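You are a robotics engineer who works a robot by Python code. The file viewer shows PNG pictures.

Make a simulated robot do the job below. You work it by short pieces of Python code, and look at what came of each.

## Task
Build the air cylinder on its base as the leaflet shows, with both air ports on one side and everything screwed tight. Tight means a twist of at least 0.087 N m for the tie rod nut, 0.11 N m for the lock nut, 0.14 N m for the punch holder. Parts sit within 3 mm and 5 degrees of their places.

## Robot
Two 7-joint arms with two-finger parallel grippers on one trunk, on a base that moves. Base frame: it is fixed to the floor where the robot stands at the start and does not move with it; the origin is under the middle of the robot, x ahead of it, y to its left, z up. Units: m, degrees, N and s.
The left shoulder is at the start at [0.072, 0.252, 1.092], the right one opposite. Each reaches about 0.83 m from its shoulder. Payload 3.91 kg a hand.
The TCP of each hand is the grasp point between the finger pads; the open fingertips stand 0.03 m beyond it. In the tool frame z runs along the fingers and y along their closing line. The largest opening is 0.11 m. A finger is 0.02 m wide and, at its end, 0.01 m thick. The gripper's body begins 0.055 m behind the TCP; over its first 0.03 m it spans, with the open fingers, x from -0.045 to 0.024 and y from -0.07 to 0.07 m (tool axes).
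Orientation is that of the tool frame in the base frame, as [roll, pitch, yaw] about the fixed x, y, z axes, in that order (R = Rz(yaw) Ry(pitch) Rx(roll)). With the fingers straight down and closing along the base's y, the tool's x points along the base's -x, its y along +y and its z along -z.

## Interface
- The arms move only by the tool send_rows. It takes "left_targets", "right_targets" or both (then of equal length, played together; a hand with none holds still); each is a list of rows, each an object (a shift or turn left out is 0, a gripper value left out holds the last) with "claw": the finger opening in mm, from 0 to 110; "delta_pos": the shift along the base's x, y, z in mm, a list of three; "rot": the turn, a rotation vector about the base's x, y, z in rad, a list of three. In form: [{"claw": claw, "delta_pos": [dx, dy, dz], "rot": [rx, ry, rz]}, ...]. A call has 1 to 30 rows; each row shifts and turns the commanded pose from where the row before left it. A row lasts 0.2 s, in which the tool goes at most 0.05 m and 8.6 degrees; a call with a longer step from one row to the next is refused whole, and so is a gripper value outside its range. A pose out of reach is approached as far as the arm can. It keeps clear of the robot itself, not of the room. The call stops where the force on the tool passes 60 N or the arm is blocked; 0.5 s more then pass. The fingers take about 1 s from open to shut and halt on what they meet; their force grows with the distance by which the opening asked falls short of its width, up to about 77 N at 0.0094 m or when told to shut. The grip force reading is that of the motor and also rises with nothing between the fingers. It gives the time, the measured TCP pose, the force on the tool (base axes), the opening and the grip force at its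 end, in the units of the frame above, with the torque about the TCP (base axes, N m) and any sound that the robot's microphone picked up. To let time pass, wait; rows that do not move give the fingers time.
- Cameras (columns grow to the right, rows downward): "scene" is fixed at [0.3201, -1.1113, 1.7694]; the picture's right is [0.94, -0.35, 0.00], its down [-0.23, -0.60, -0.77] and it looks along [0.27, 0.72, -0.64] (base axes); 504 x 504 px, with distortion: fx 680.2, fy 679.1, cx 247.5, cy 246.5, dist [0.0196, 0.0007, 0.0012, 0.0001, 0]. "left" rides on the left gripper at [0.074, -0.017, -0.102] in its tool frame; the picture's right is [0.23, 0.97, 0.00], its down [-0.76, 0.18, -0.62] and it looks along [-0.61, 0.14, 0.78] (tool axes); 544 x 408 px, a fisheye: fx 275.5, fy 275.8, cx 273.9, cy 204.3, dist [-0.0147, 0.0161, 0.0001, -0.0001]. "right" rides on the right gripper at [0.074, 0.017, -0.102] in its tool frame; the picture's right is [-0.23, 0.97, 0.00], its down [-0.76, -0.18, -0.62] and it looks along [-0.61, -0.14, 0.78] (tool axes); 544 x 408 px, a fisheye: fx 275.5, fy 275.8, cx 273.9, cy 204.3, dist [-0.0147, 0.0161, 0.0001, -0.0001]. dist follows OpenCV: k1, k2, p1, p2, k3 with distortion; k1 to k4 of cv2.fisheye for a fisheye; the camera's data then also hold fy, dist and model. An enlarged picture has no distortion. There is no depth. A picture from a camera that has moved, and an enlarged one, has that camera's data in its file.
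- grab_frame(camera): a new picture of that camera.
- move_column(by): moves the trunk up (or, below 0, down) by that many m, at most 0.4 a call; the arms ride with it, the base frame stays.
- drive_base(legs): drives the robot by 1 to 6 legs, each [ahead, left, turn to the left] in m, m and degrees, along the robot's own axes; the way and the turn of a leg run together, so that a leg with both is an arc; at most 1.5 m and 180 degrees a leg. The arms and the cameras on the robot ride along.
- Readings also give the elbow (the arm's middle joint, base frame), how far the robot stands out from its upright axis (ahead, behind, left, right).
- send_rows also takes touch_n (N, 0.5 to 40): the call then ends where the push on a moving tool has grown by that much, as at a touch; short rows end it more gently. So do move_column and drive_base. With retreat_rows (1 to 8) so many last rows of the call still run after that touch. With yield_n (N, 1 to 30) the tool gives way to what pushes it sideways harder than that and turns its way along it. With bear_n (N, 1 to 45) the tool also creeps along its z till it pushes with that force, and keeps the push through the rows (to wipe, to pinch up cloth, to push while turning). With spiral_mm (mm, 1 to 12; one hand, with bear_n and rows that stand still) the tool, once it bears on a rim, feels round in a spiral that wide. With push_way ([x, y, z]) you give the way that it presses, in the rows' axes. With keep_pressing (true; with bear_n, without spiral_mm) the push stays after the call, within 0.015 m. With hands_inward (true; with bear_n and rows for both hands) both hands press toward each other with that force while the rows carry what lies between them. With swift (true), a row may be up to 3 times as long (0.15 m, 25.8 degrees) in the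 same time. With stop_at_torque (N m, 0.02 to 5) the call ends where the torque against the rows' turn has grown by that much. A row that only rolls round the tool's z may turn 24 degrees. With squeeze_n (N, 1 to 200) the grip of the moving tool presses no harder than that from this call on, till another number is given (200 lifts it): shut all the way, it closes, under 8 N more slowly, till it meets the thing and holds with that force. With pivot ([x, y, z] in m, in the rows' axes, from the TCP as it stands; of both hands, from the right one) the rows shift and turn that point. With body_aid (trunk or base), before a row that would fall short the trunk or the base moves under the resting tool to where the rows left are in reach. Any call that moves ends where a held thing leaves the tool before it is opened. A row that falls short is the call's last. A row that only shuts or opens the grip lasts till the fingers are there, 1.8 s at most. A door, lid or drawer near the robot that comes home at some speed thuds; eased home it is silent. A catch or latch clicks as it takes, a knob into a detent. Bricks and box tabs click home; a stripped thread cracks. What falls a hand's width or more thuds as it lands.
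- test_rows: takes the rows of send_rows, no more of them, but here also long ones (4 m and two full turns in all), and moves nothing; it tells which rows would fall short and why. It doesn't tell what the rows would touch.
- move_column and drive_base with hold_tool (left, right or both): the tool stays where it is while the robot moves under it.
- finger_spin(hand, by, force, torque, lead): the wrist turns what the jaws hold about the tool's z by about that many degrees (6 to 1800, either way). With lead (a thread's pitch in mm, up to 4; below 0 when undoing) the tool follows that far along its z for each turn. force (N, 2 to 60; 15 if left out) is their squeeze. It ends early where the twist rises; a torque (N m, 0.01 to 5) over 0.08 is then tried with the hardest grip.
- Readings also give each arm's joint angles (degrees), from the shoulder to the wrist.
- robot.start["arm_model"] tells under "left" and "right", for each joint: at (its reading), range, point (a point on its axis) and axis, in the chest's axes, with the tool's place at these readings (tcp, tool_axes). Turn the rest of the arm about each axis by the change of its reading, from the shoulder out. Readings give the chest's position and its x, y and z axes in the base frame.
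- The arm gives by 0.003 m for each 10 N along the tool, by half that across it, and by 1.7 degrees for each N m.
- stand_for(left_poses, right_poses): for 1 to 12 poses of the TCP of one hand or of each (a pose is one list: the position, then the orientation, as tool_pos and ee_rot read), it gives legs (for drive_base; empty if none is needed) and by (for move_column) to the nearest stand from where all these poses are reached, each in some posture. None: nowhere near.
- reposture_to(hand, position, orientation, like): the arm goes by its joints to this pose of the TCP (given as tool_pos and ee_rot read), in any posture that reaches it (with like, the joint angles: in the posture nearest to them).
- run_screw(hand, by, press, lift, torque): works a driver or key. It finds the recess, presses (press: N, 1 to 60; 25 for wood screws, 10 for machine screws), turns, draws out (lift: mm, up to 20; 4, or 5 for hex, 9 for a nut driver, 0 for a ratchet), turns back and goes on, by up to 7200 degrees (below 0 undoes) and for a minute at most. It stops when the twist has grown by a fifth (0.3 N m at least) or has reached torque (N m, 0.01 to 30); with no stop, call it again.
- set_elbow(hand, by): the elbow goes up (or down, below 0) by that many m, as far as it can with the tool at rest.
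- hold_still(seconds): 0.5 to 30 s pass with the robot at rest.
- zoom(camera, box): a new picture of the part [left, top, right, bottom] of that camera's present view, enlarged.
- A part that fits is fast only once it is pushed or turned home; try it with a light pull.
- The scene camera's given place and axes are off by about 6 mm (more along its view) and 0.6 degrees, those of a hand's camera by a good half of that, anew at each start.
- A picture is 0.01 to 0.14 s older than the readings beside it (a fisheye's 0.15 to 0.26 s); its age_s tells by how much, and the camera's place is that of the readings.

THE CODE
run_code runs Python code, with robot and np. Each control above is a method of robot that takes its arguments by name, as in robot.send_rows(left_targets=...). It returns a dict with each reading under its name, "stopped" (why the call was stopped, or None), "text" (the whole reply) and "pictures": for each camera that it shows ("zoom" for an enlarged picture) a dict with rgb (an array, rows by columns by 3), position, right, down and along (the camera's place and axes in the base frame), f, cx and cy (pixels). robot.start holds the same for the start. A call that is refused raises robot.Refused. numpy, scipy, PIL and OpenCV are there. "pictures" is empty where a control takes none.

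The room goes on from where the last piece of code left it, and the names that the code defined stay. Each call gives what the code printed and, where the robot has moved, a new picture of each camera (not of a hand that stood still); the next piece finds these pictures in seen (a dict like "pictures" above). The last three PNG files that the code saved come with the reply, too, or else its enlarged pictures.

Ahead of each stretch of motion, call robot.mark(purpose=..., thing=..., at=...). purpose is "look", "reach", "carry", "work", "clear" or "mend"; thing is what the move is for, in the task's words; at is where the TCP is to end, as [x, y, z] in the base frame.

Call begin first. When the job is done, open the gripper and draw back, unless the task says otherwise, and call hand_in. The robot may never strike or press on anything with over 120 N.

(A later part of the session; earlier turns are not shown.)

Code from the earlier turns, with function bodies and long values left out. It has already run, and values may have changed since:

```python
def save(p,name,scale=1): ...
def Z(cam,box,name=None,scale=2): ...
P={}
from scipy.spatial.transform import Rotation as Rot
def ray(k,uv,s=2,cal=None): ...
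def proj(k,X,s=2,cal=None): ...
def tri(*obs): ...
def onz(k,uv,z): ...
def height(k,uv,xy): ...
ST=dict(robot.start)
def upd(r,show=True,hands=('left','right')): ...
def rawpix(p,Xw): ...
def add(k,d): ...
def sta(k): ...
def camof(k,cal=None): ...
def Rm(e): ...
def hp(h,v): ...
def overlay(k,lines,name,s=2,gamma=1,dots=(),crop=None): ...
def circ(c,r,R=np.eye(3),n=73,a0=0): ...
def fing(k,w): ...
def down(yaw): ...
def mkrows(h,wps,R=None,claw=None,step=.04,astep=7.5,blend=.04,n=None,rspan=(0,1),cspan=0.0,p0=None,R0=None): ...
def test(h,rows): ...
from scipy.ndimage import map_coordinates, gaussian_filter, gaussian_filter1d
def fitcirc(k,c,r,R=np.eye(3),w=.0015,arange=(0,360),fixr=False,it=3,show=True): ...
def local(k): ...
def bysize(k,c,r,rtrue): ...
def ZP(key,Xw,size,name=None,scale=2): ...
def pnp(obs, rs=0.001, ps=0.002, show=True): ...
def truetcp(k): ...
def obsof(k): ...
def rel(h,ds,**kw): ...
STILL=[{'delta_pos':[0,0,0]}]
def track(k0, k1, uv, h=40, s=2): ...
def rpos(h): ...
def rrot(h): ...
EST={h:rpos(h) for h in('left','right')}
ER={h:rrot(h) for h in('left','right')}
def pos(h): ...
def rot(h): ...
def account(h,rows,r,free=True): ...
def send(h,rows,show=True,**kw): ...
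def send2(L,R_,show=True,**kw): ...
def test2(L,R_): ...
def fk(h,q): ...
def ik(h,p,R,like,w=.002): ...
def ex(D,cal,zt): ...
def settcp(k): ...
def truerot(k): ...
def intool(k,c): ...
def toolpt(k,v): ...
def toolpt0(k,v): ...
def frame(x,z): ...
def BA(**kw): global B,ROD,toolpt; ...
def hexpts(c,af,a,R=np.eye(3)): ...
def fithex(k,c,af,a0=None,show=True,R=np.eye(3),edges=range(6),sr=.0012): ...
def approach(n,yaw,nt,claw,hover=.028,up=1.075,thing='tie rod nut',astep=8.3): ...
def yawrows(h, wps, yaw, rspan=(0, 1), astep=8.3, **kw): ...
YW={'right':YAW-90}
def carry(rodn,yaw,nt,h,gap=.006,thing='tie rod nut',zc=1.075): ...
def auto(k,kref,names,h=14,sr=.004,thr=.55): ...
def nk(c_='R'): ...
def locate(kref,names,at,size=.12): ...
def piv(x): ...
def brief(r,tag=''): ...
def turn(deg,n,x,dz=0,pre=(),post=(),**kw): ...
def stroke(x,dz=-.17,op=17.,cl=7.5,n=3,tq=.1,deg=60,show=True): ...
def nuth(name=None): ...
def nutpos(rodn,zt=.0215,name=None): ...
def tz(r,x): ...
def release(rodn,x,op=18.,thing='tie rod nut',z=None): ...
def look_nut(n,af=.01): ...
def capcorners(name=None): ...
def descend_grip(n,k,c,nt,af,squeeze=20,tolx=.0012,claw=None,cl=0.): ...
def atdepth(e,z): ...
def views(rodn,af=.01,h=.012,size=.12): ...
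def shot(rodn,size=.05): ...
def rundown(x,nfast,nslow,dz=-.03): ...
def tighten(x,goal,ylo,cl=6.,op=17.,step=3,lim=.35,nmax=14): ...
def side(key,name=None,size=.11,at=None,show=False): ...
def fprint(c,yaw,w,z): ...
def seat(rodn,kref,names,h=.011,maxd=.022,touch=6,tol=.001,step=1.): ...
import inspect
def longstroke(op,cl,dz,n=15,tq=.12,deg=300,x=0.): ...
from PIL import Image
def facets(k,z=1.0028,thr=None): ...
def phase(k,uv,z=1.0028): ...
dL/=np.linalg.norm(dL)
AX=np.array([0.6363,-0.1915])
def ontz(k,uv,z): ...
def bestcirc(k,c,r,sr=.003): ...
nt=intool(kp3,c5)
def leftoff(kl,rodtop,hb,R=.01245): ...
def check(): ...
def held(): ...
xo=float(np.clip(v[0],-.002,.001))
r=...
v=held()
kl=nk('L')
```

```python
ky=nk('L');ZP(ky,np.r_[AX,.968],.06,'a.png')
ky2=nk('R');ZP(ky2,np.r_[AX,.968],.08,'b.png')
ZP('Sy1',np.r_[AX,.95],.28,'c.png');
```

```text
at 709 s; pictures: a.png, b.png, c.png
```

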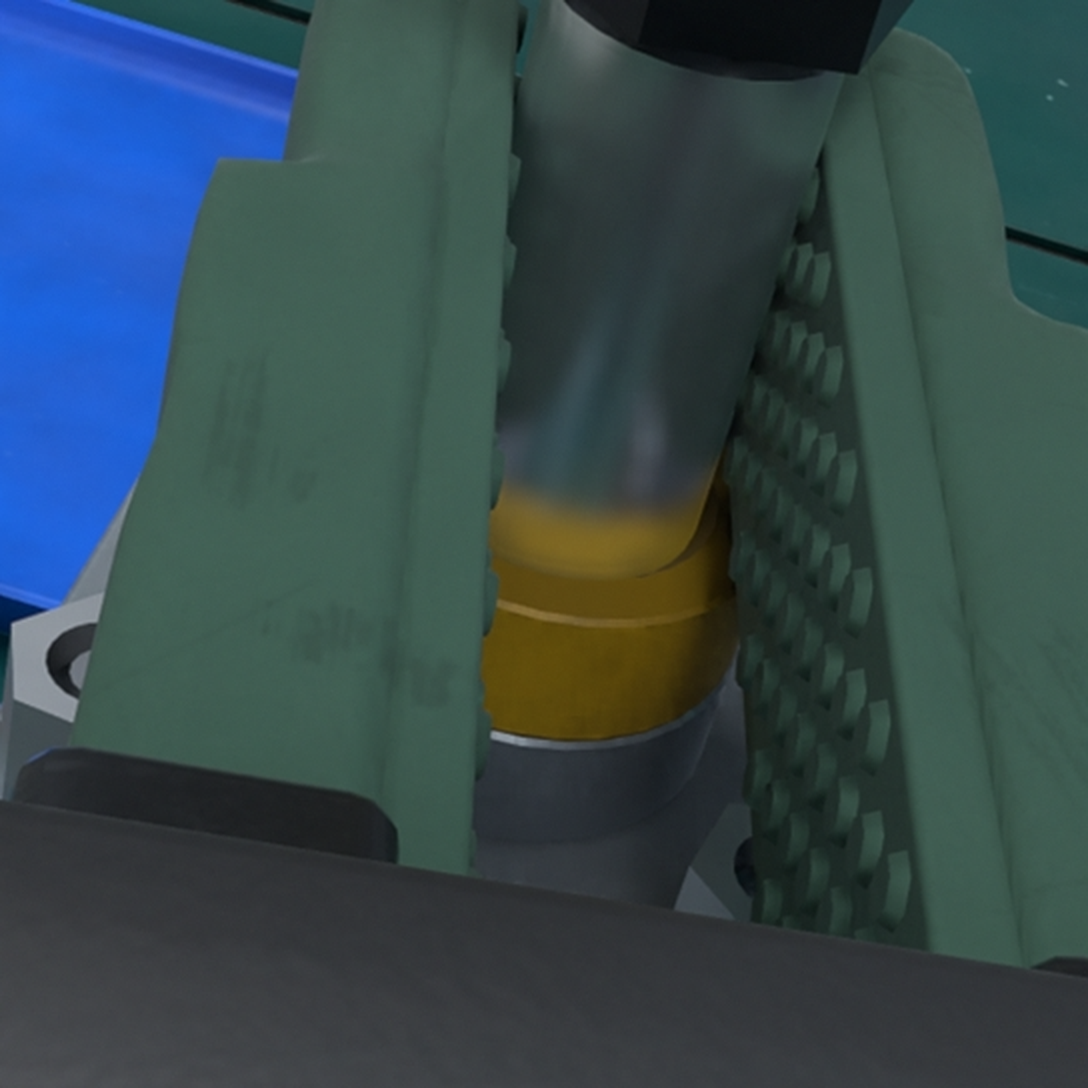

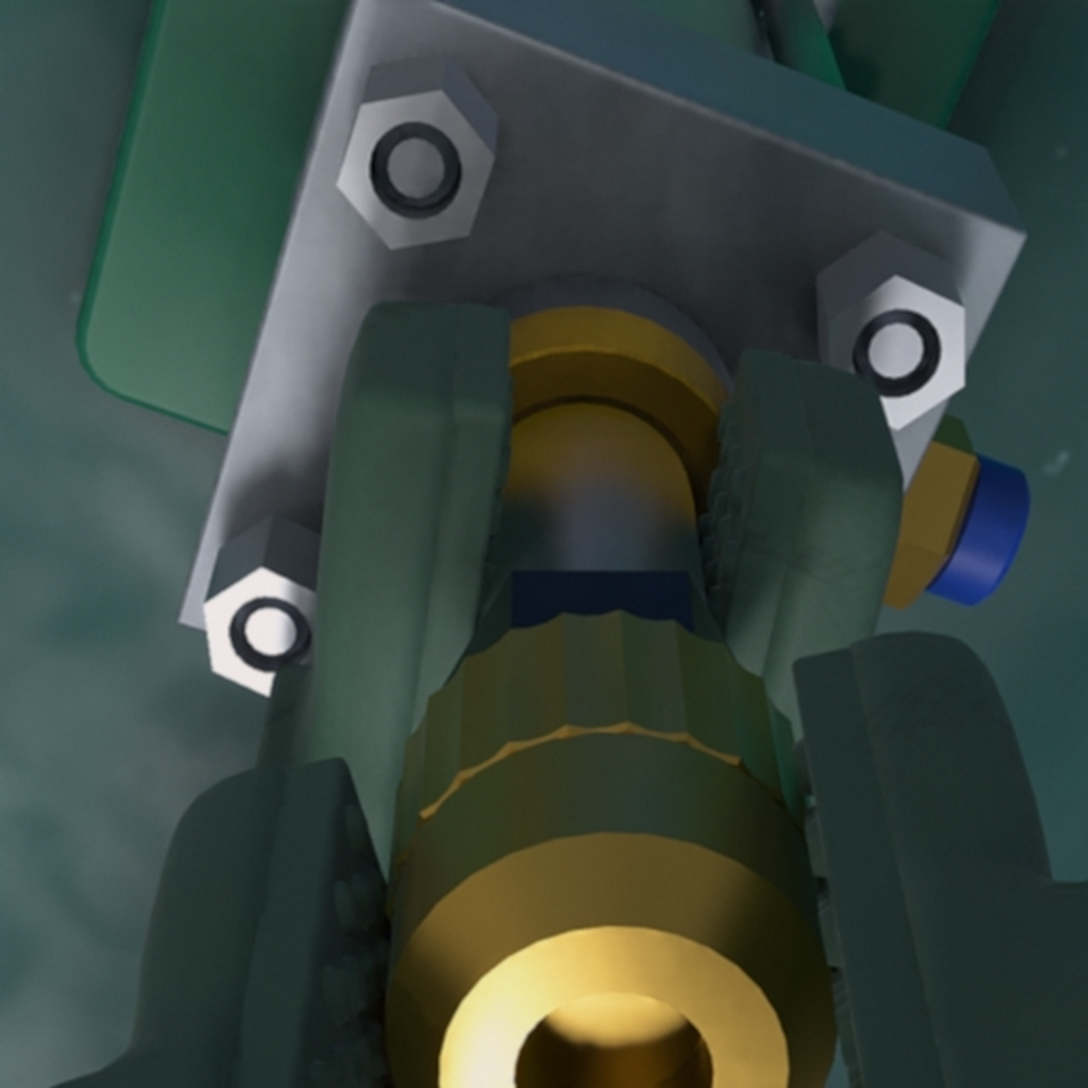

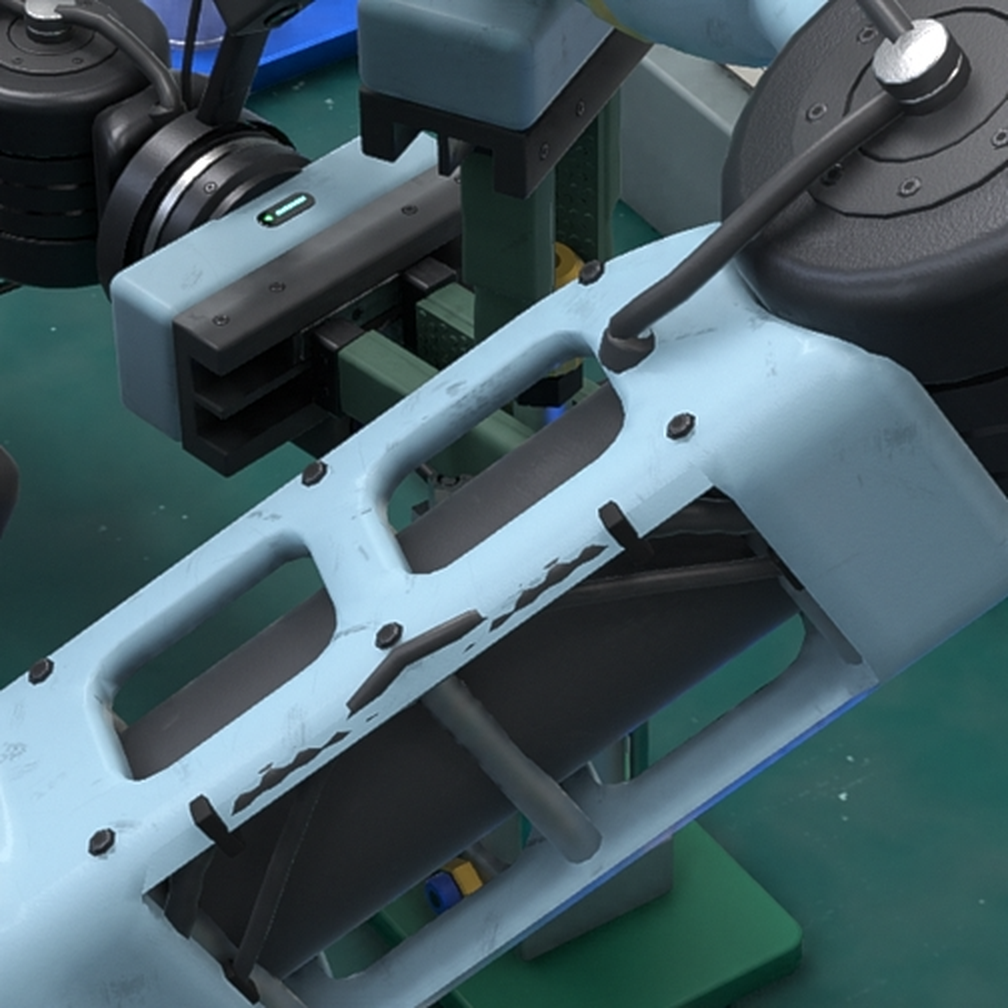

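```python
print([k for k in P if k[0]=='L'][-12:]);print(ST.get('heard'))
def rect(k,c,half=.02,n=600):
    # picture laid on the upright plane through the rod, in the left tool's axes
    t=np.linspace(-half,half,n);Y,Z=np.meshgrid(t,-t);Q=c+Y[...,None]*np.cross(dL,[0,0,1])+Z[...,None]*np.array([0,0,1.])
    uv=proj(k,Q,1);im=np.stack([map_coordinates(P[k]['rgb'][...,j].astype(float),[uv[...,1],uv[...,0]],order=3) for j in range(3)],-1)
    return (255*(np.clip(im,0,255)/255)**.7).astype(np.uint8)
ks=['L134a','L135a',ky]
Image.fromarray(np.hstack([rect(k,np.r_[AX,.955]) for k in ks])).save('a.png')
def rectz(k,c,half=.03,n=700):
    t=np.linspace(-half,half,n);A,Bq=np.meshgrid(t,-t);Q=c+A[...,None]*np.cross(dL,[0,0,1])+Bq[...,None]*dL
    uv=proj(k,Q,1);im=np.stack([map_coordinates(P[k]['rgb'][...,j].astype(float),[uv[...,1],uv[...,0]],order=3) for j in range(3)],-1)
    return (255*(np.clip(im,0,255)/255)**.7).astype(np.uint8)
pnp({ky2:{'rFR':(415,168),'rNR':(896,350),'rFL':(270,632),'kNR':(1026,235),'kFL':(179,622)}})
pnp({'R123a':{'rFR':(409,104),'rNR':(848,237),'kNR':(959,125),'kFL':(232,493)}})
Image.fromarray(np.hstack([rectz(k,np.r_[AX,.9675]) for k in ['R123a',ky2]])).save('b.png')
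a0=np.degrees(np.arctan2(dL[1],dL[0]))
for k in ['R123a',ky2]: fitcirc(k,np.r_[AX,.9675],.0128,w=.0007,arange=(a0-35,a0+20),fixr=True)
```

```text
['L130a', 'L131a', 'L132a', 'L133a', 'L134a', 'L135a', 'L139a', 'L141a', 'L143a', 'L145a', 'L148a', 'L149a']
pop
pnp [  0.0101   4.3918 -51.6589   3.3638   0.9744   1.57  ] res [-6.   1.3 -4.8 -0.2  0.5 -0.4  3.4 -5.3  3.4  1.7]
pnp [-0.021   0.3447 -0.7715  0.5998  0.8651  0.4698] res [ 0.5  0.7 -3.3  0.1  0.9 -3.   0.1  0.7]
R123a c [ 0.6361 -0.1928  0.9675] dia mm 25.6 res 0.053 uv [575.7653 398.2529]
R150a c [ 0.6357 -0.1927  0.9675] dia mm 25.6 res 0.025 uv [582.1789 520.1593]
at 709 s; pictures: a.png, b.png
```

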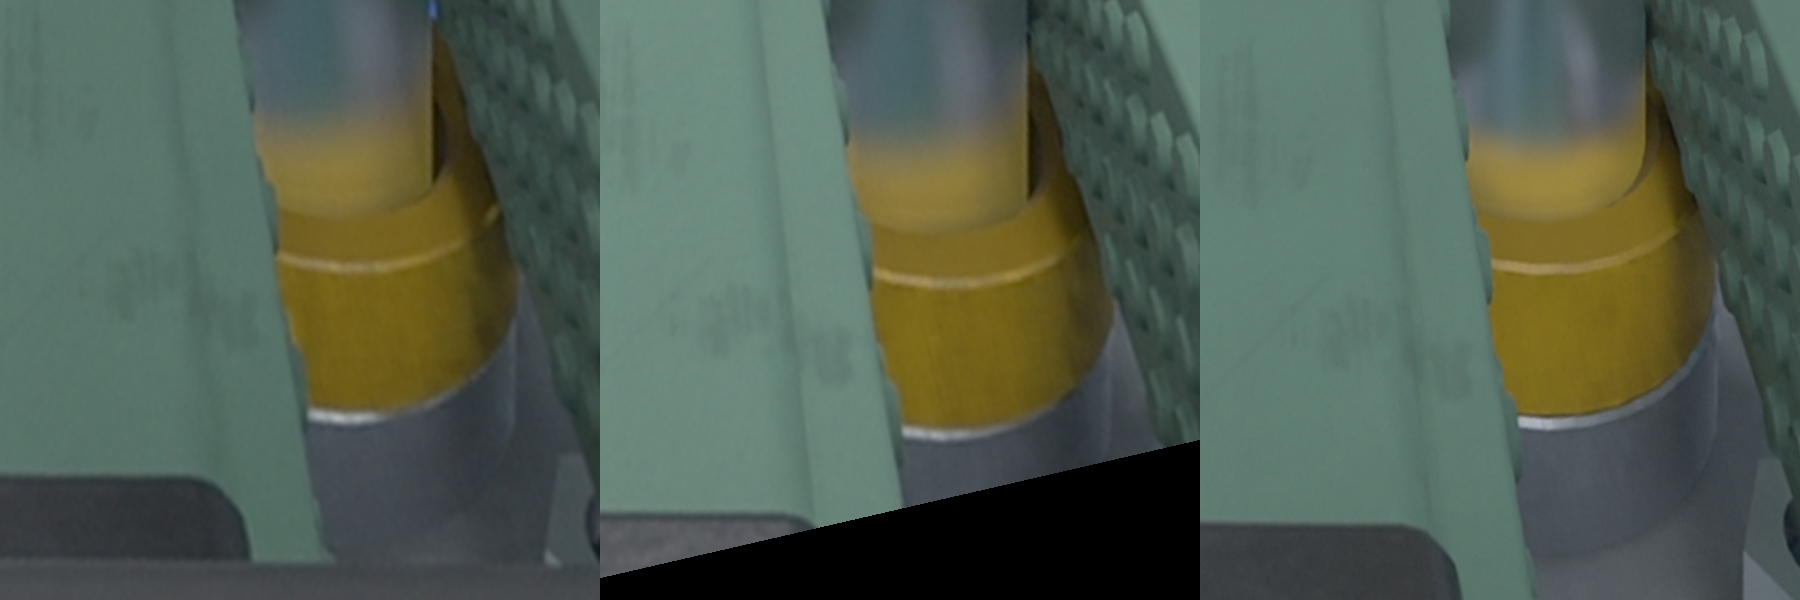

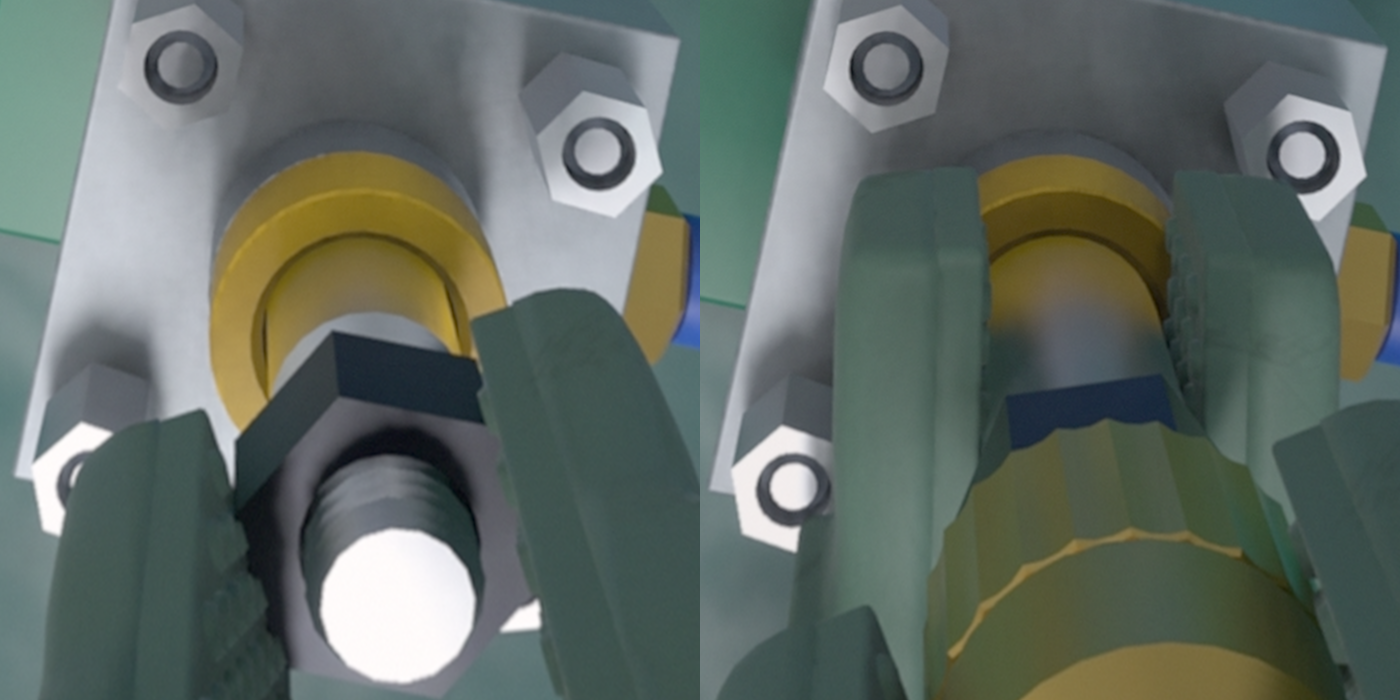

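```python
def hstroke(v,dz,n=25,tq=.12,deg=300):
    back=74-YW['right']
    d=down(YW['right']).apply([v[0]*700,0,0])
    r=turn(back,int(np.ceil(back/23.5)),v[0]*.3,pre=[{'claw':33.},{'delta_pos':[d[0],d[1],dz]}],post=[{'claw':17.}]);brief(r,'back')
    v=held()
    r=turn(-deg,n,float(v[0]),stop_at_torque=tq);brief(r,'turn');print('  left',r['left_contact_force'],r['left_tool_pos'])
    return r,v
r,v=hstroke(v,-1.0,n=20)
if not r['stopped']:
    v=held();r,v=hstroke(v,-1.0,n=28)
print(YW)
kl=nk('L');ZP(kl,np.r_[AX,1.0],.11,'a.png')
```

```text
back t 713.5 p [0.6379, -0.1944, 1.0488] yaw 74.6 F [-2.6, -0.7, 0.5] T [0.07, 0.15, 0.01] open 0.0234 grip 29.8  
held [0.0001 0.0001 0.0058]
turn t 718.2 p [0.6392, -0.1945, 1.0491] yaw 134.2 F [0.2, 2.4, 0.0] T [0.08, -0.02, 0.02] open 0.0233 grip 28.9  
  left [-1.3, -2.6, 0.3] [0.6315, -0.179, 0.9818]
held [0.0006 0.0005 0.0055]
back t 723.0 p [0.6386, -0.1948, 1.0477] yaw 74.7 F [-4.2, 0.8, 0.8] T [0.01, 0.11, 0.01] open 0.0238 grip 29.3  
held [-0.0002  0.0002  0.0053]
turn t 728.2 p [0.6395, -0.1926, 1.0477] yaw -170.5 F [-0.8, -0.5, 0.8] T [-0.02, 0.0, -0.14] open 0.0235 grip 24.7  stopped in row 25 (right hand): the torque grew by the amount asked; the commanded pose is now the measured on
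  left [-0.1, -0.3, -0.1] [0.6315, -0.1791, 0.9817]
{'right': -170.5}
at 728 s; pictures: scene, right, left, a.png
```

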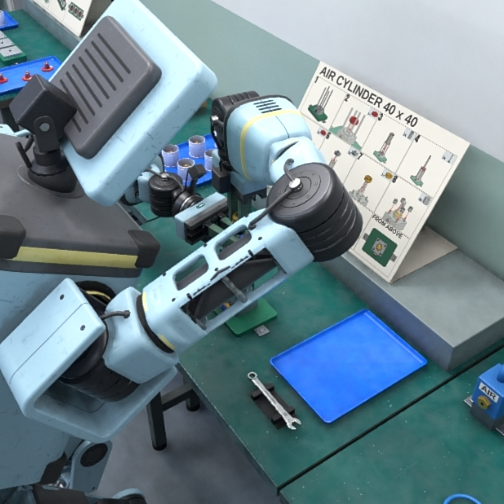

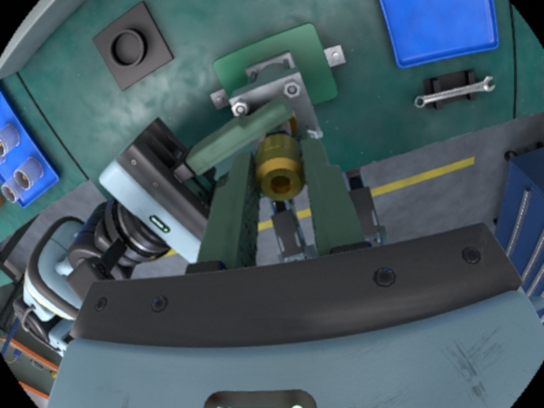

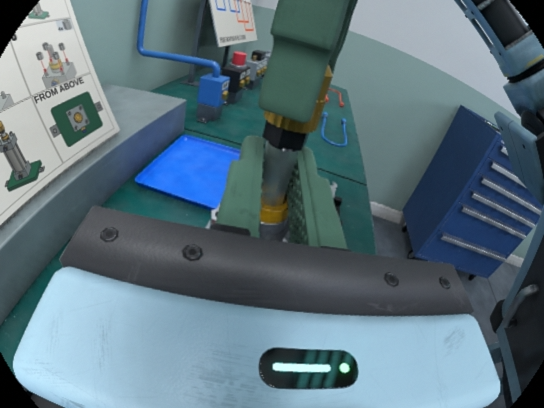

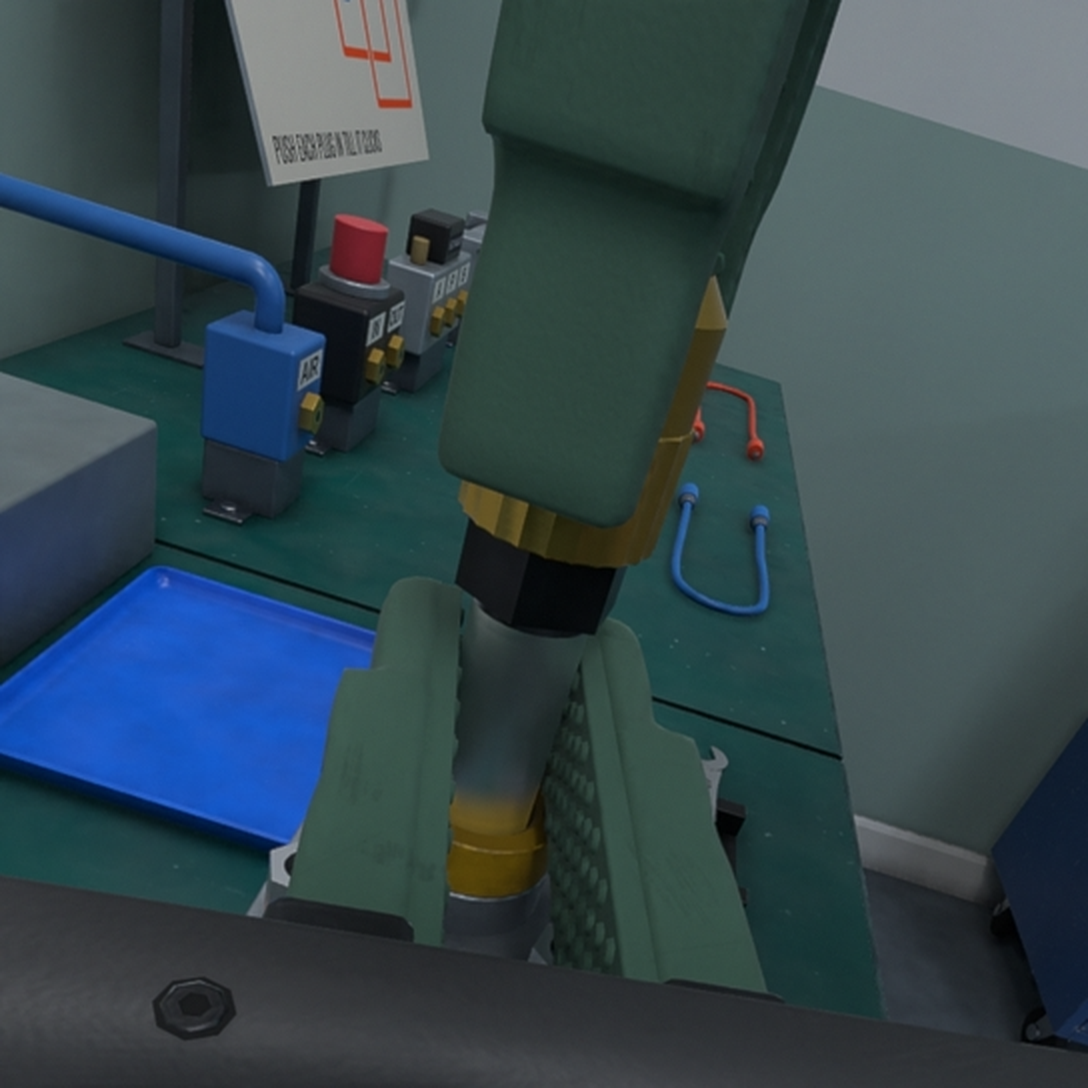

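```python
good=0;ims=[]
for i in range(14):
    r=turn(-3,1,0.,pre=[{'claw':15.}] if i==0 else [],post=STILL,stop_at_torque=.42,squeeze_n=50);t=tz(r,0.)
    tl=-(r['left_ft_torque'][2]-np.cross(.012*dL,r['left_contact_force'])[2])
    brief(r,'step %.3f left %.3f'%(t,tl));tm=(t+tl)/2
    k=nk('L');ZP(k,np.r_[AX,1.005],.04);ims.append(P[k]['rgb'][100:450,100:450])
    good=good+1 if tm>.18 else 0
    if r['stopped'] or r.get('heard') or tm>.29 or (tm>.22 and good>=2): break
print(YW)
ims+=[ims[0]*0]*(-len(ims)%4)
im=np.vstack([np.hstack(ims[i:i+4]) for i in range(0,len(ims),4)]);Image.fromarray((255*(im/255.)**.6).astype(np.uint8)).save('a.png')
ky=nk('L');ZP(ky,np.r_[AX,.968],.06,'b.png');
```

```text
step 0.170 left 0.143 t 729.4 p [0.6395, -0.1924, 1.0477] yaw -173.2 F [-1.3, -0.9, 0.3] T [-0.01, -0.03, 0.17] open 0.0233 grip 44.4  
step 0.180 left 0.174 t 730.5 p [0.6394, -0.1924, 1.0481] yaw -175.9 F [0.1, -0.8, 0.6] T [0.01, -0.01, 0.18] open 0.0233 grip 44.8  
step 0.200 left 0.221 t 731.5 p [0.6394, -0.1924, 1.0482] yaw -179.1 F [-0.9, -0.2, -0.5] T [0.02, 0.04, 0.2] open 0.0233 grip 44.7  
step 0.270 left 0.228 t 732.1 p [0.6394, -0.1924, 1.0482] yaw 178.1 F [-0.4, -1.7, -0.8] T [0.01, -0.02, 0.27] open 0.0233 grip 44.7  
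{'right': -182.5}
at 732 s; pictures: scene, right, left, a.png, b.png
```

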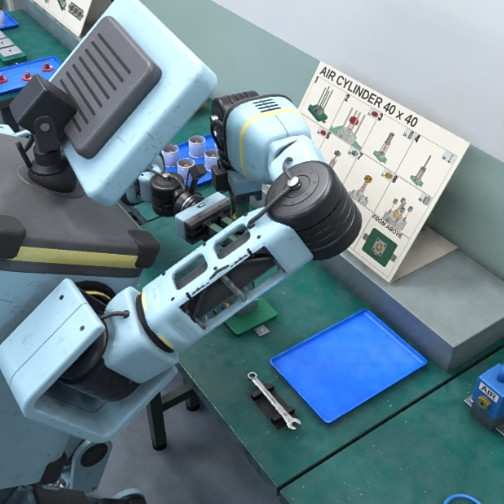

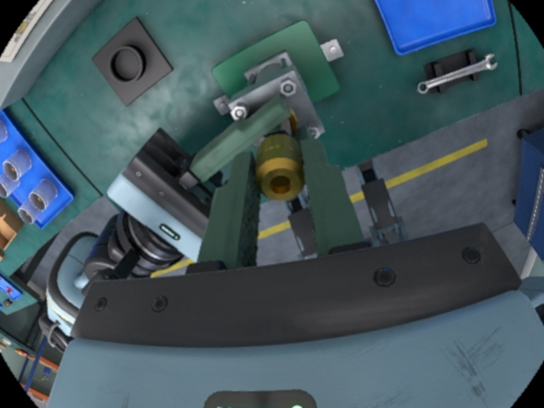

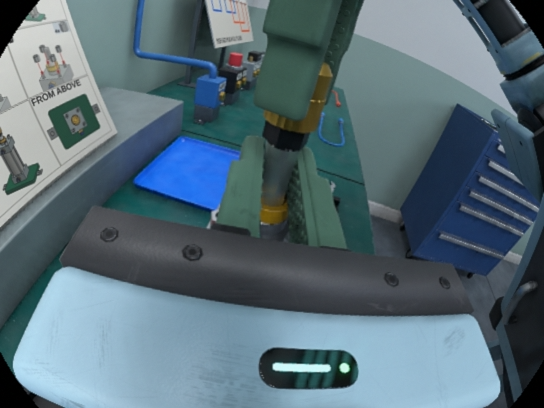

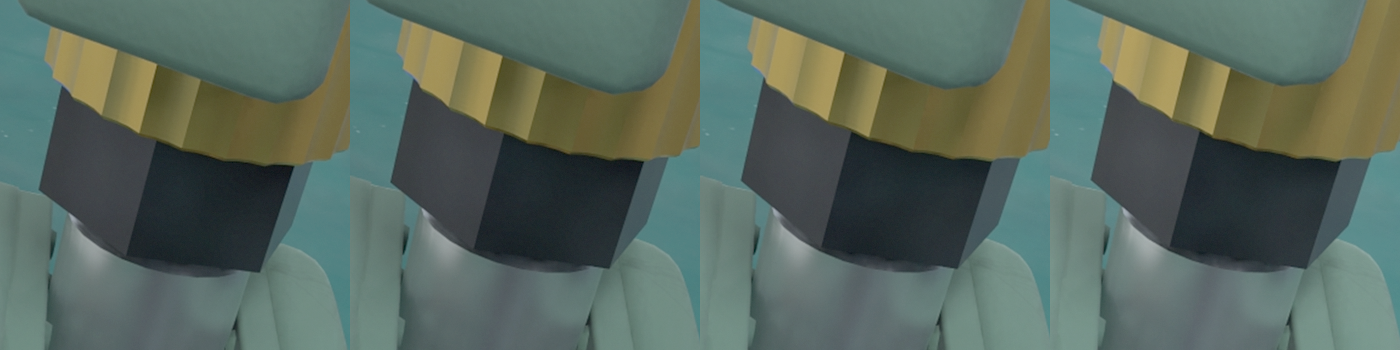

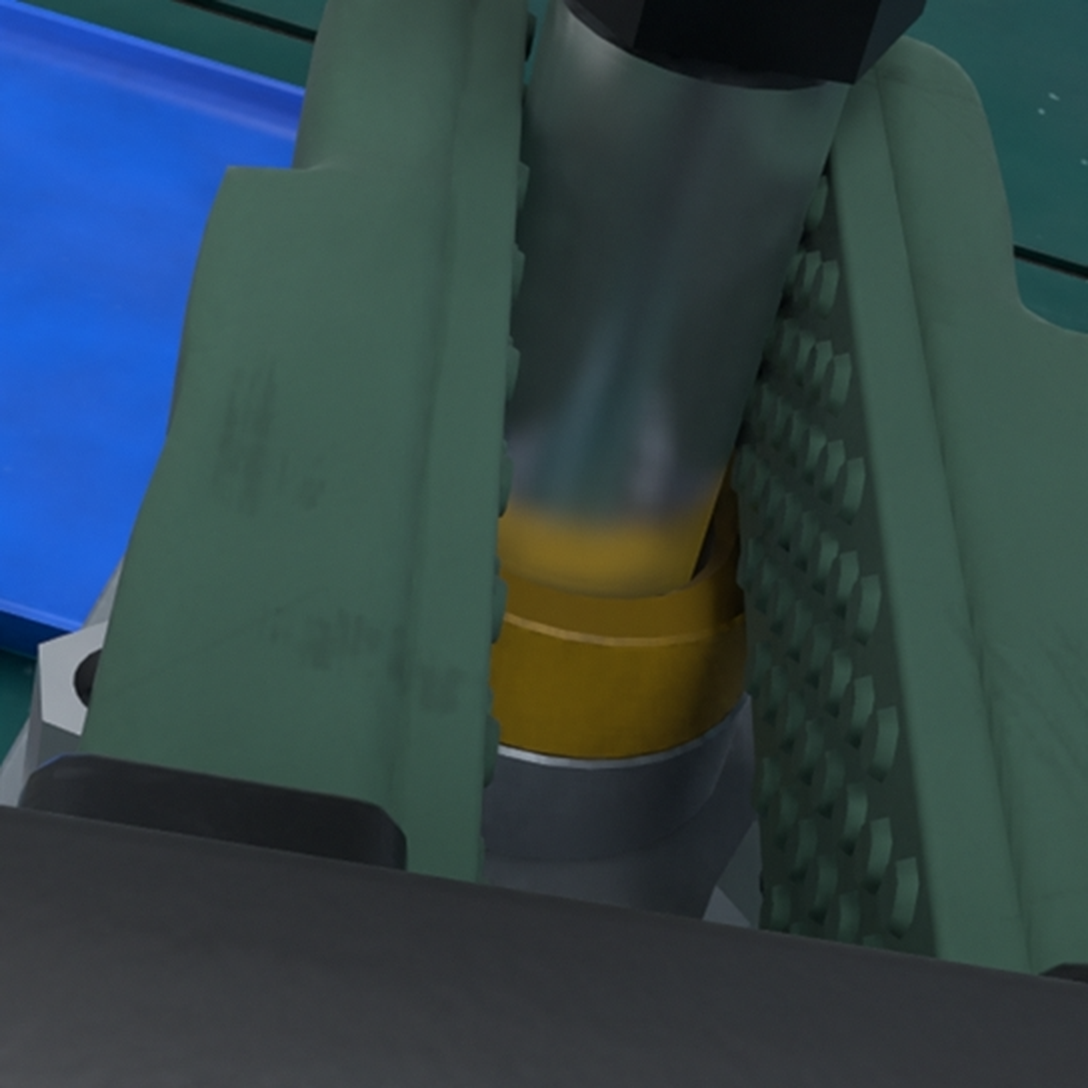

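```python
import linecache
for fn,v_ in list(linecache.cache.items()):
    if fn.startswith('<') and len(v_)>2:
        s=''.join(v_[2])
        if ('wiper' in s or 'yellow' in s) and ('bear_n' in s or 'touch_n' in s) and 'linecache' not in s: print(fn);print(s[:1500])
robot.mark(purpose='clear',thing='piston rod',at=rpos('left').tolist())
r=upd(robot.send_rows(left_targets=[{'claw':40.}]+STILL*2));brief(r)
ky=nk('L');ZP(ky,np.r_[AX,.965],.08,'a.png');
```

```text
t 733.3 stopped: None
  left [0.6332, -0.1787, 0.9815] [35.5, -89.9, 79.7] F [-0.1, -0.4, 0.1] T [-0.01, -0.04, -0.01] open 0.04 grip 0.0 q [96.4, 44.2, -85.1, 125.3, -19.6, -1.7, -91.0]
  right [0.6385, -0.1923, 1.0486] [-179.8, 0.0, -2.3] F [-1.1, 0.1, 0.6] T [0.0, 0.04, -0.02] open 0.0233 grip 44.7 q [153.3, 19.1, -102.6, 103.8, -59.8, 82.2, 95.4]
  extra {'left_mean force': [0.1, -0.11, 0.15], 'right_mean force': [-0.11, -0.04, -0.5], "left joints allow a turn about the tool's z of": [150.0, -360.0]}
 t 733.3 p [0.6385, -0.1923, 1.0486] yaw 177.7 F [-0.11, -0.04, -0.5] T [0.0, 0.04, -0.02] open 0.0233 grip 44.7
at 733 s; pictures: scene, left, a.png
```

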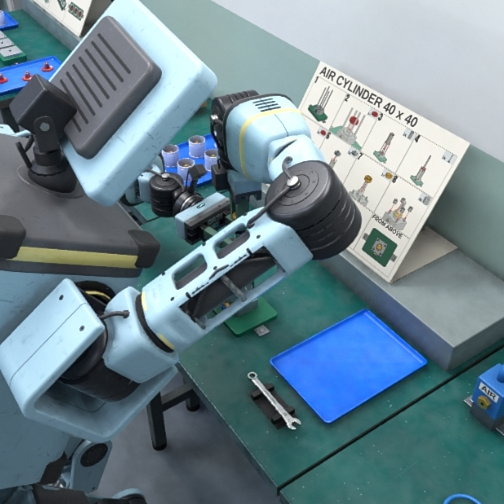

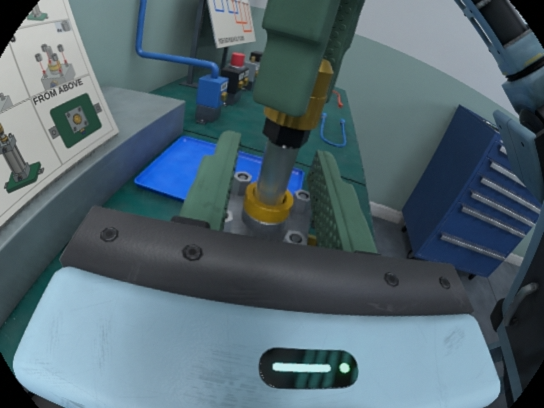

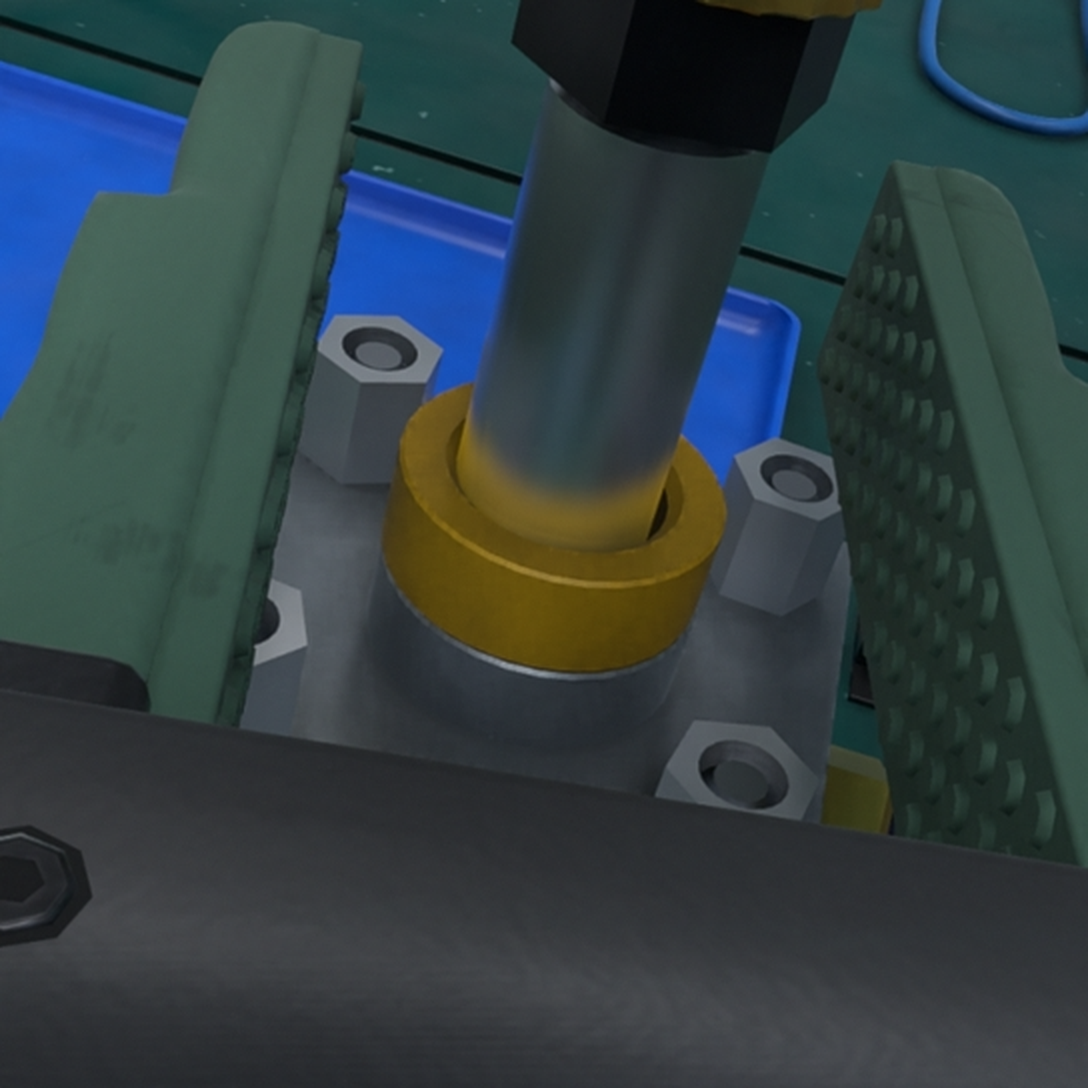

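```python
T=pnp({ky:{'hFR':(379,348),'hNR':(796,479),'hNL':(743,775)}});print(T,rpos('left'))
pnp({'L133a':{'hFR':(388,546),'hNR':(700,646),'hNL':(656,871)}})
Image.fromarray(np.hstack([rect(k,np.r_[AX,.957],.022,800) for k in ['L133a',ky]])).save('a.png')
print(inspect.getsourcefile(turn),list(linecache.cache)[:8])
import os,glob
fn=inspect.getsourcefile(turn)
if os.path.exists(fn):
    for f in sorted(glob.glob(os.path.join(os.path.dirname(fn),'*.py')),key=os.path.getmtime):
        s=open(f).read()
        if "robot.mark(purpose='work'" in s and ('ring' in s) and 'linecache' not in s: print(f);print(s[:1200])
```

```text
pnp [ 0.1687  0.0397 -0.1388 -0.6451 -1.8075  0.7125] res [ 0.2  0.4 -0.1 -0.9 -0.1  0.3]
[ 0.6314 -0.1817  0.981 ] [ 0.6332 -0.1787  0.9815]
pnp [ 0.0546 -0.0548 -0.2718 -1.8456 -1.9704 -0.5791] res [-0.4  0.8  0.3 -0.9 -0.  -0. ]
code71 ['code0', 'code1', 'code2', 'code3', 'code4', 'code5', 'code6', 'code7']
at 733 s; pictures: a.png
```

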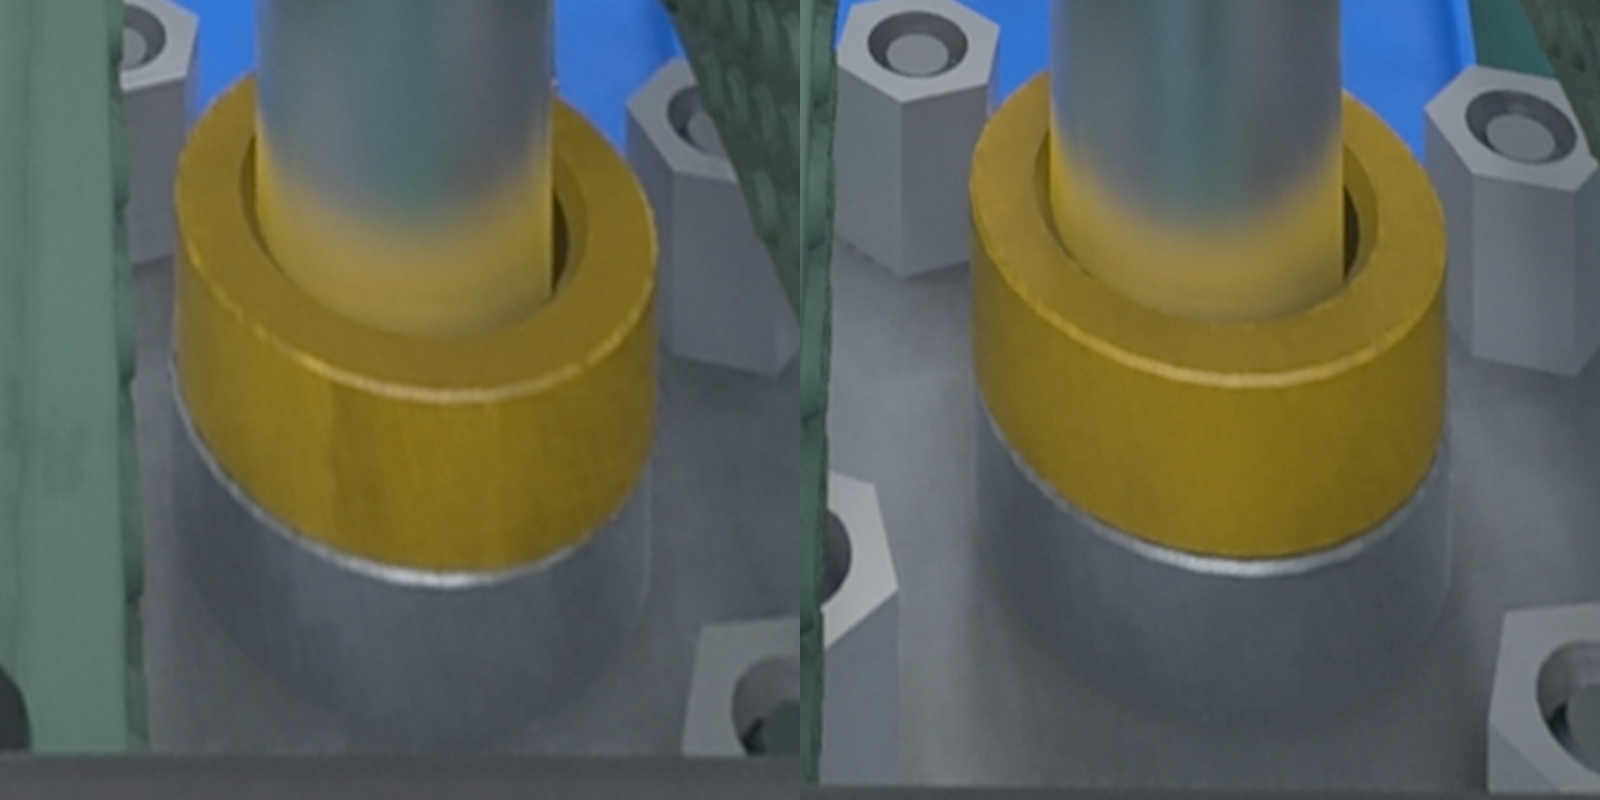

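```python
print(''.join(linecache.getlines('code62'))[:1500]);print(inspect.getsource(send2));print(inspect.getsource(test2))
BC=np.array([0.6362,-0.1922])
yL=np.cross(dL,[0,0,1]);ez=np.array([0,0,1.])
def pitched(deg):
    a=np.radians(deg);return Rot.from_matrix(np.stack([np.sin(a)*dL+np.cos(a)*ez,yL,np.cos(a)*dL-np.sin(a)*ez],1))
RP=pitched(14);corner=np.array([-.01,0,.03])
gY=np.r_[BC,.9615]+.0055*dL-RP.apply(corner);print(gY,'cam',gY+RP.apply([.074,-.017,-.102]),(gY+RP.apply([.074,-.017,-.102])-np.r_[BC,0])@dL)
EST['left']=T.copy();ER['left']=rrot('left')
test('left',mkrows('left',[gY],RP))
print(ik('left',gY,RP,np.array(ST['left_joint angles'])))
print(fk('left',ik('left',gY,RP,np.array(ST['left_joint angles']))[0])[2],fk('right',ST['right_joint angles'])[2])
```

```text
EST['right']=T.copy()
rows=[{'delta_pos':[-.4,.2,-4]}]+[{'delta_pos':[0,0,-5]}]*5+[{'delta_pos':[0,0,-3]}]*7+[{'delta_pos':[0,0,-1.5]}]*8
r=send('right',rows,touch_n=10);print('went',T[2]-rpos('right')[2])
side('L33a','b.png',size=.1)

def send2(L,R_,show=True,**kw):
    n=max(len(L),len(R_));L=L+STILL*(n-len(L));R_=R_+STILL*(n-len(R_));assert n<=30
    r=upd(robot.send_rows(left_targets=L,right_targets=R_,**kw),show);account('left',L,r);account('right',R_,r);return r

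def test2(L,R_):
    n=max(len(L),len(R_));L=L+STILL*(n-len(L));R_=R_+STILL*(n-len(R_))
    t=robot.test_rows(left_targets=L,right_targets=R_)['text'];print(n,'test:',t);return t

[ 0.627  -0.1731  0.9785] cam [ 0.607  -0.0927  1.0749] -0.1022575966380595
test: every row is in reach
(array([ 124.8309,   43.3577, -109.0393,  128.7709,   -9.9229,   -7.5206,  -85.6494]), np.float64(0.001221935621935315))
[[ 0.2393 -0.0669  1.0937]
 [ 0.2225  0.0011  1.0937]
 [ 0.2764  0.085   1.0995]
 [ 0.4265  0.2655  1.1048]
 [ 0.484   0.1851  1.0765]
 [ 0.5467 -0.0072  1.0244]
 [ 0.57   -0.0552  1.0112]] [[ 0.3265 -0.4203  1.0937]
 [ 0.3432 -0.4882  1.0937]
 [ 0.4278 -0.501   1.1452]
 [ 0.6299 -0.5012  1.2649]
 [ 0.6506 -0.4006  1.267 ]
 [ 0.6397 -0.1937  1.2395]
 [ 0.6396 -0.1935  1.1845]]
at 733 s; pictures: scene
```

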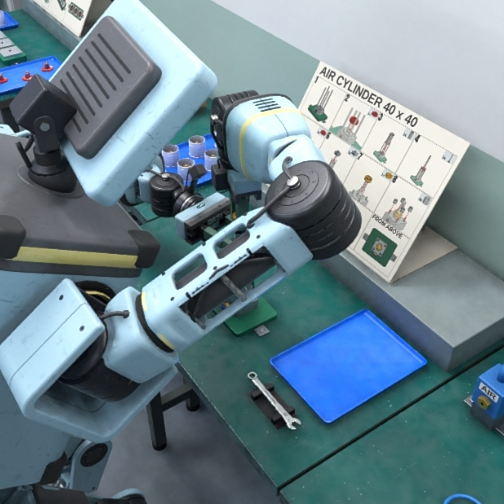

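```python
RP=pitched(12);gY=np.r_[BC,.962]+.0055*dL-RP.apply(corner)
t=test('left',mkrows('left',[gY],RP)+[{'delta_pos':[0,0,5]}]*3)
if 'every row' in t:
    robot.mark(purpose='mend',thing='yellow wiper ring',at=gY.tolist())
    rows=mkrows('left',[gY+[0,0,.003]],RP,astep=2.5)+STILL*2
    r=send('left',rows,touch_n=8);brief(r)
ky=nk('L');ZP(ky,np.r_[AX,.965],.08,'a.png');
ky2=nk('R');ZP(ky2,np.r_[AX,.965],.10,'b.png');
```

```text
test: every row is in reach
t 735.3 stopped: None
  left [0.6276, -0.173, 0.9822] [-180.0, -78.0, -64.4] F [0.6, 0.1, -0.2] T [0.02, 0.01, -0.03] open 0.04 grip 0.0 q [121.7, 44.4, -106.0, 128.5, -10.6, -6.6, -86.6]
  extra {'left_mean force': [0.02, 0.11, 0.12], 'right_mean force': [0.02, 0.32, -0.14], "left joints allow a turn about the tool's z of": [160.0, -360.0]}
 t 735.3 p [0.6385, -0.1924, 1.0485] yaw 177.7 F [0.02, 0.32, -0.14] T [0.02, -0.02, 0.04] open 0.0233 grip 44.5
at 735 s; pictures: scene, left, a.png, b.png
```

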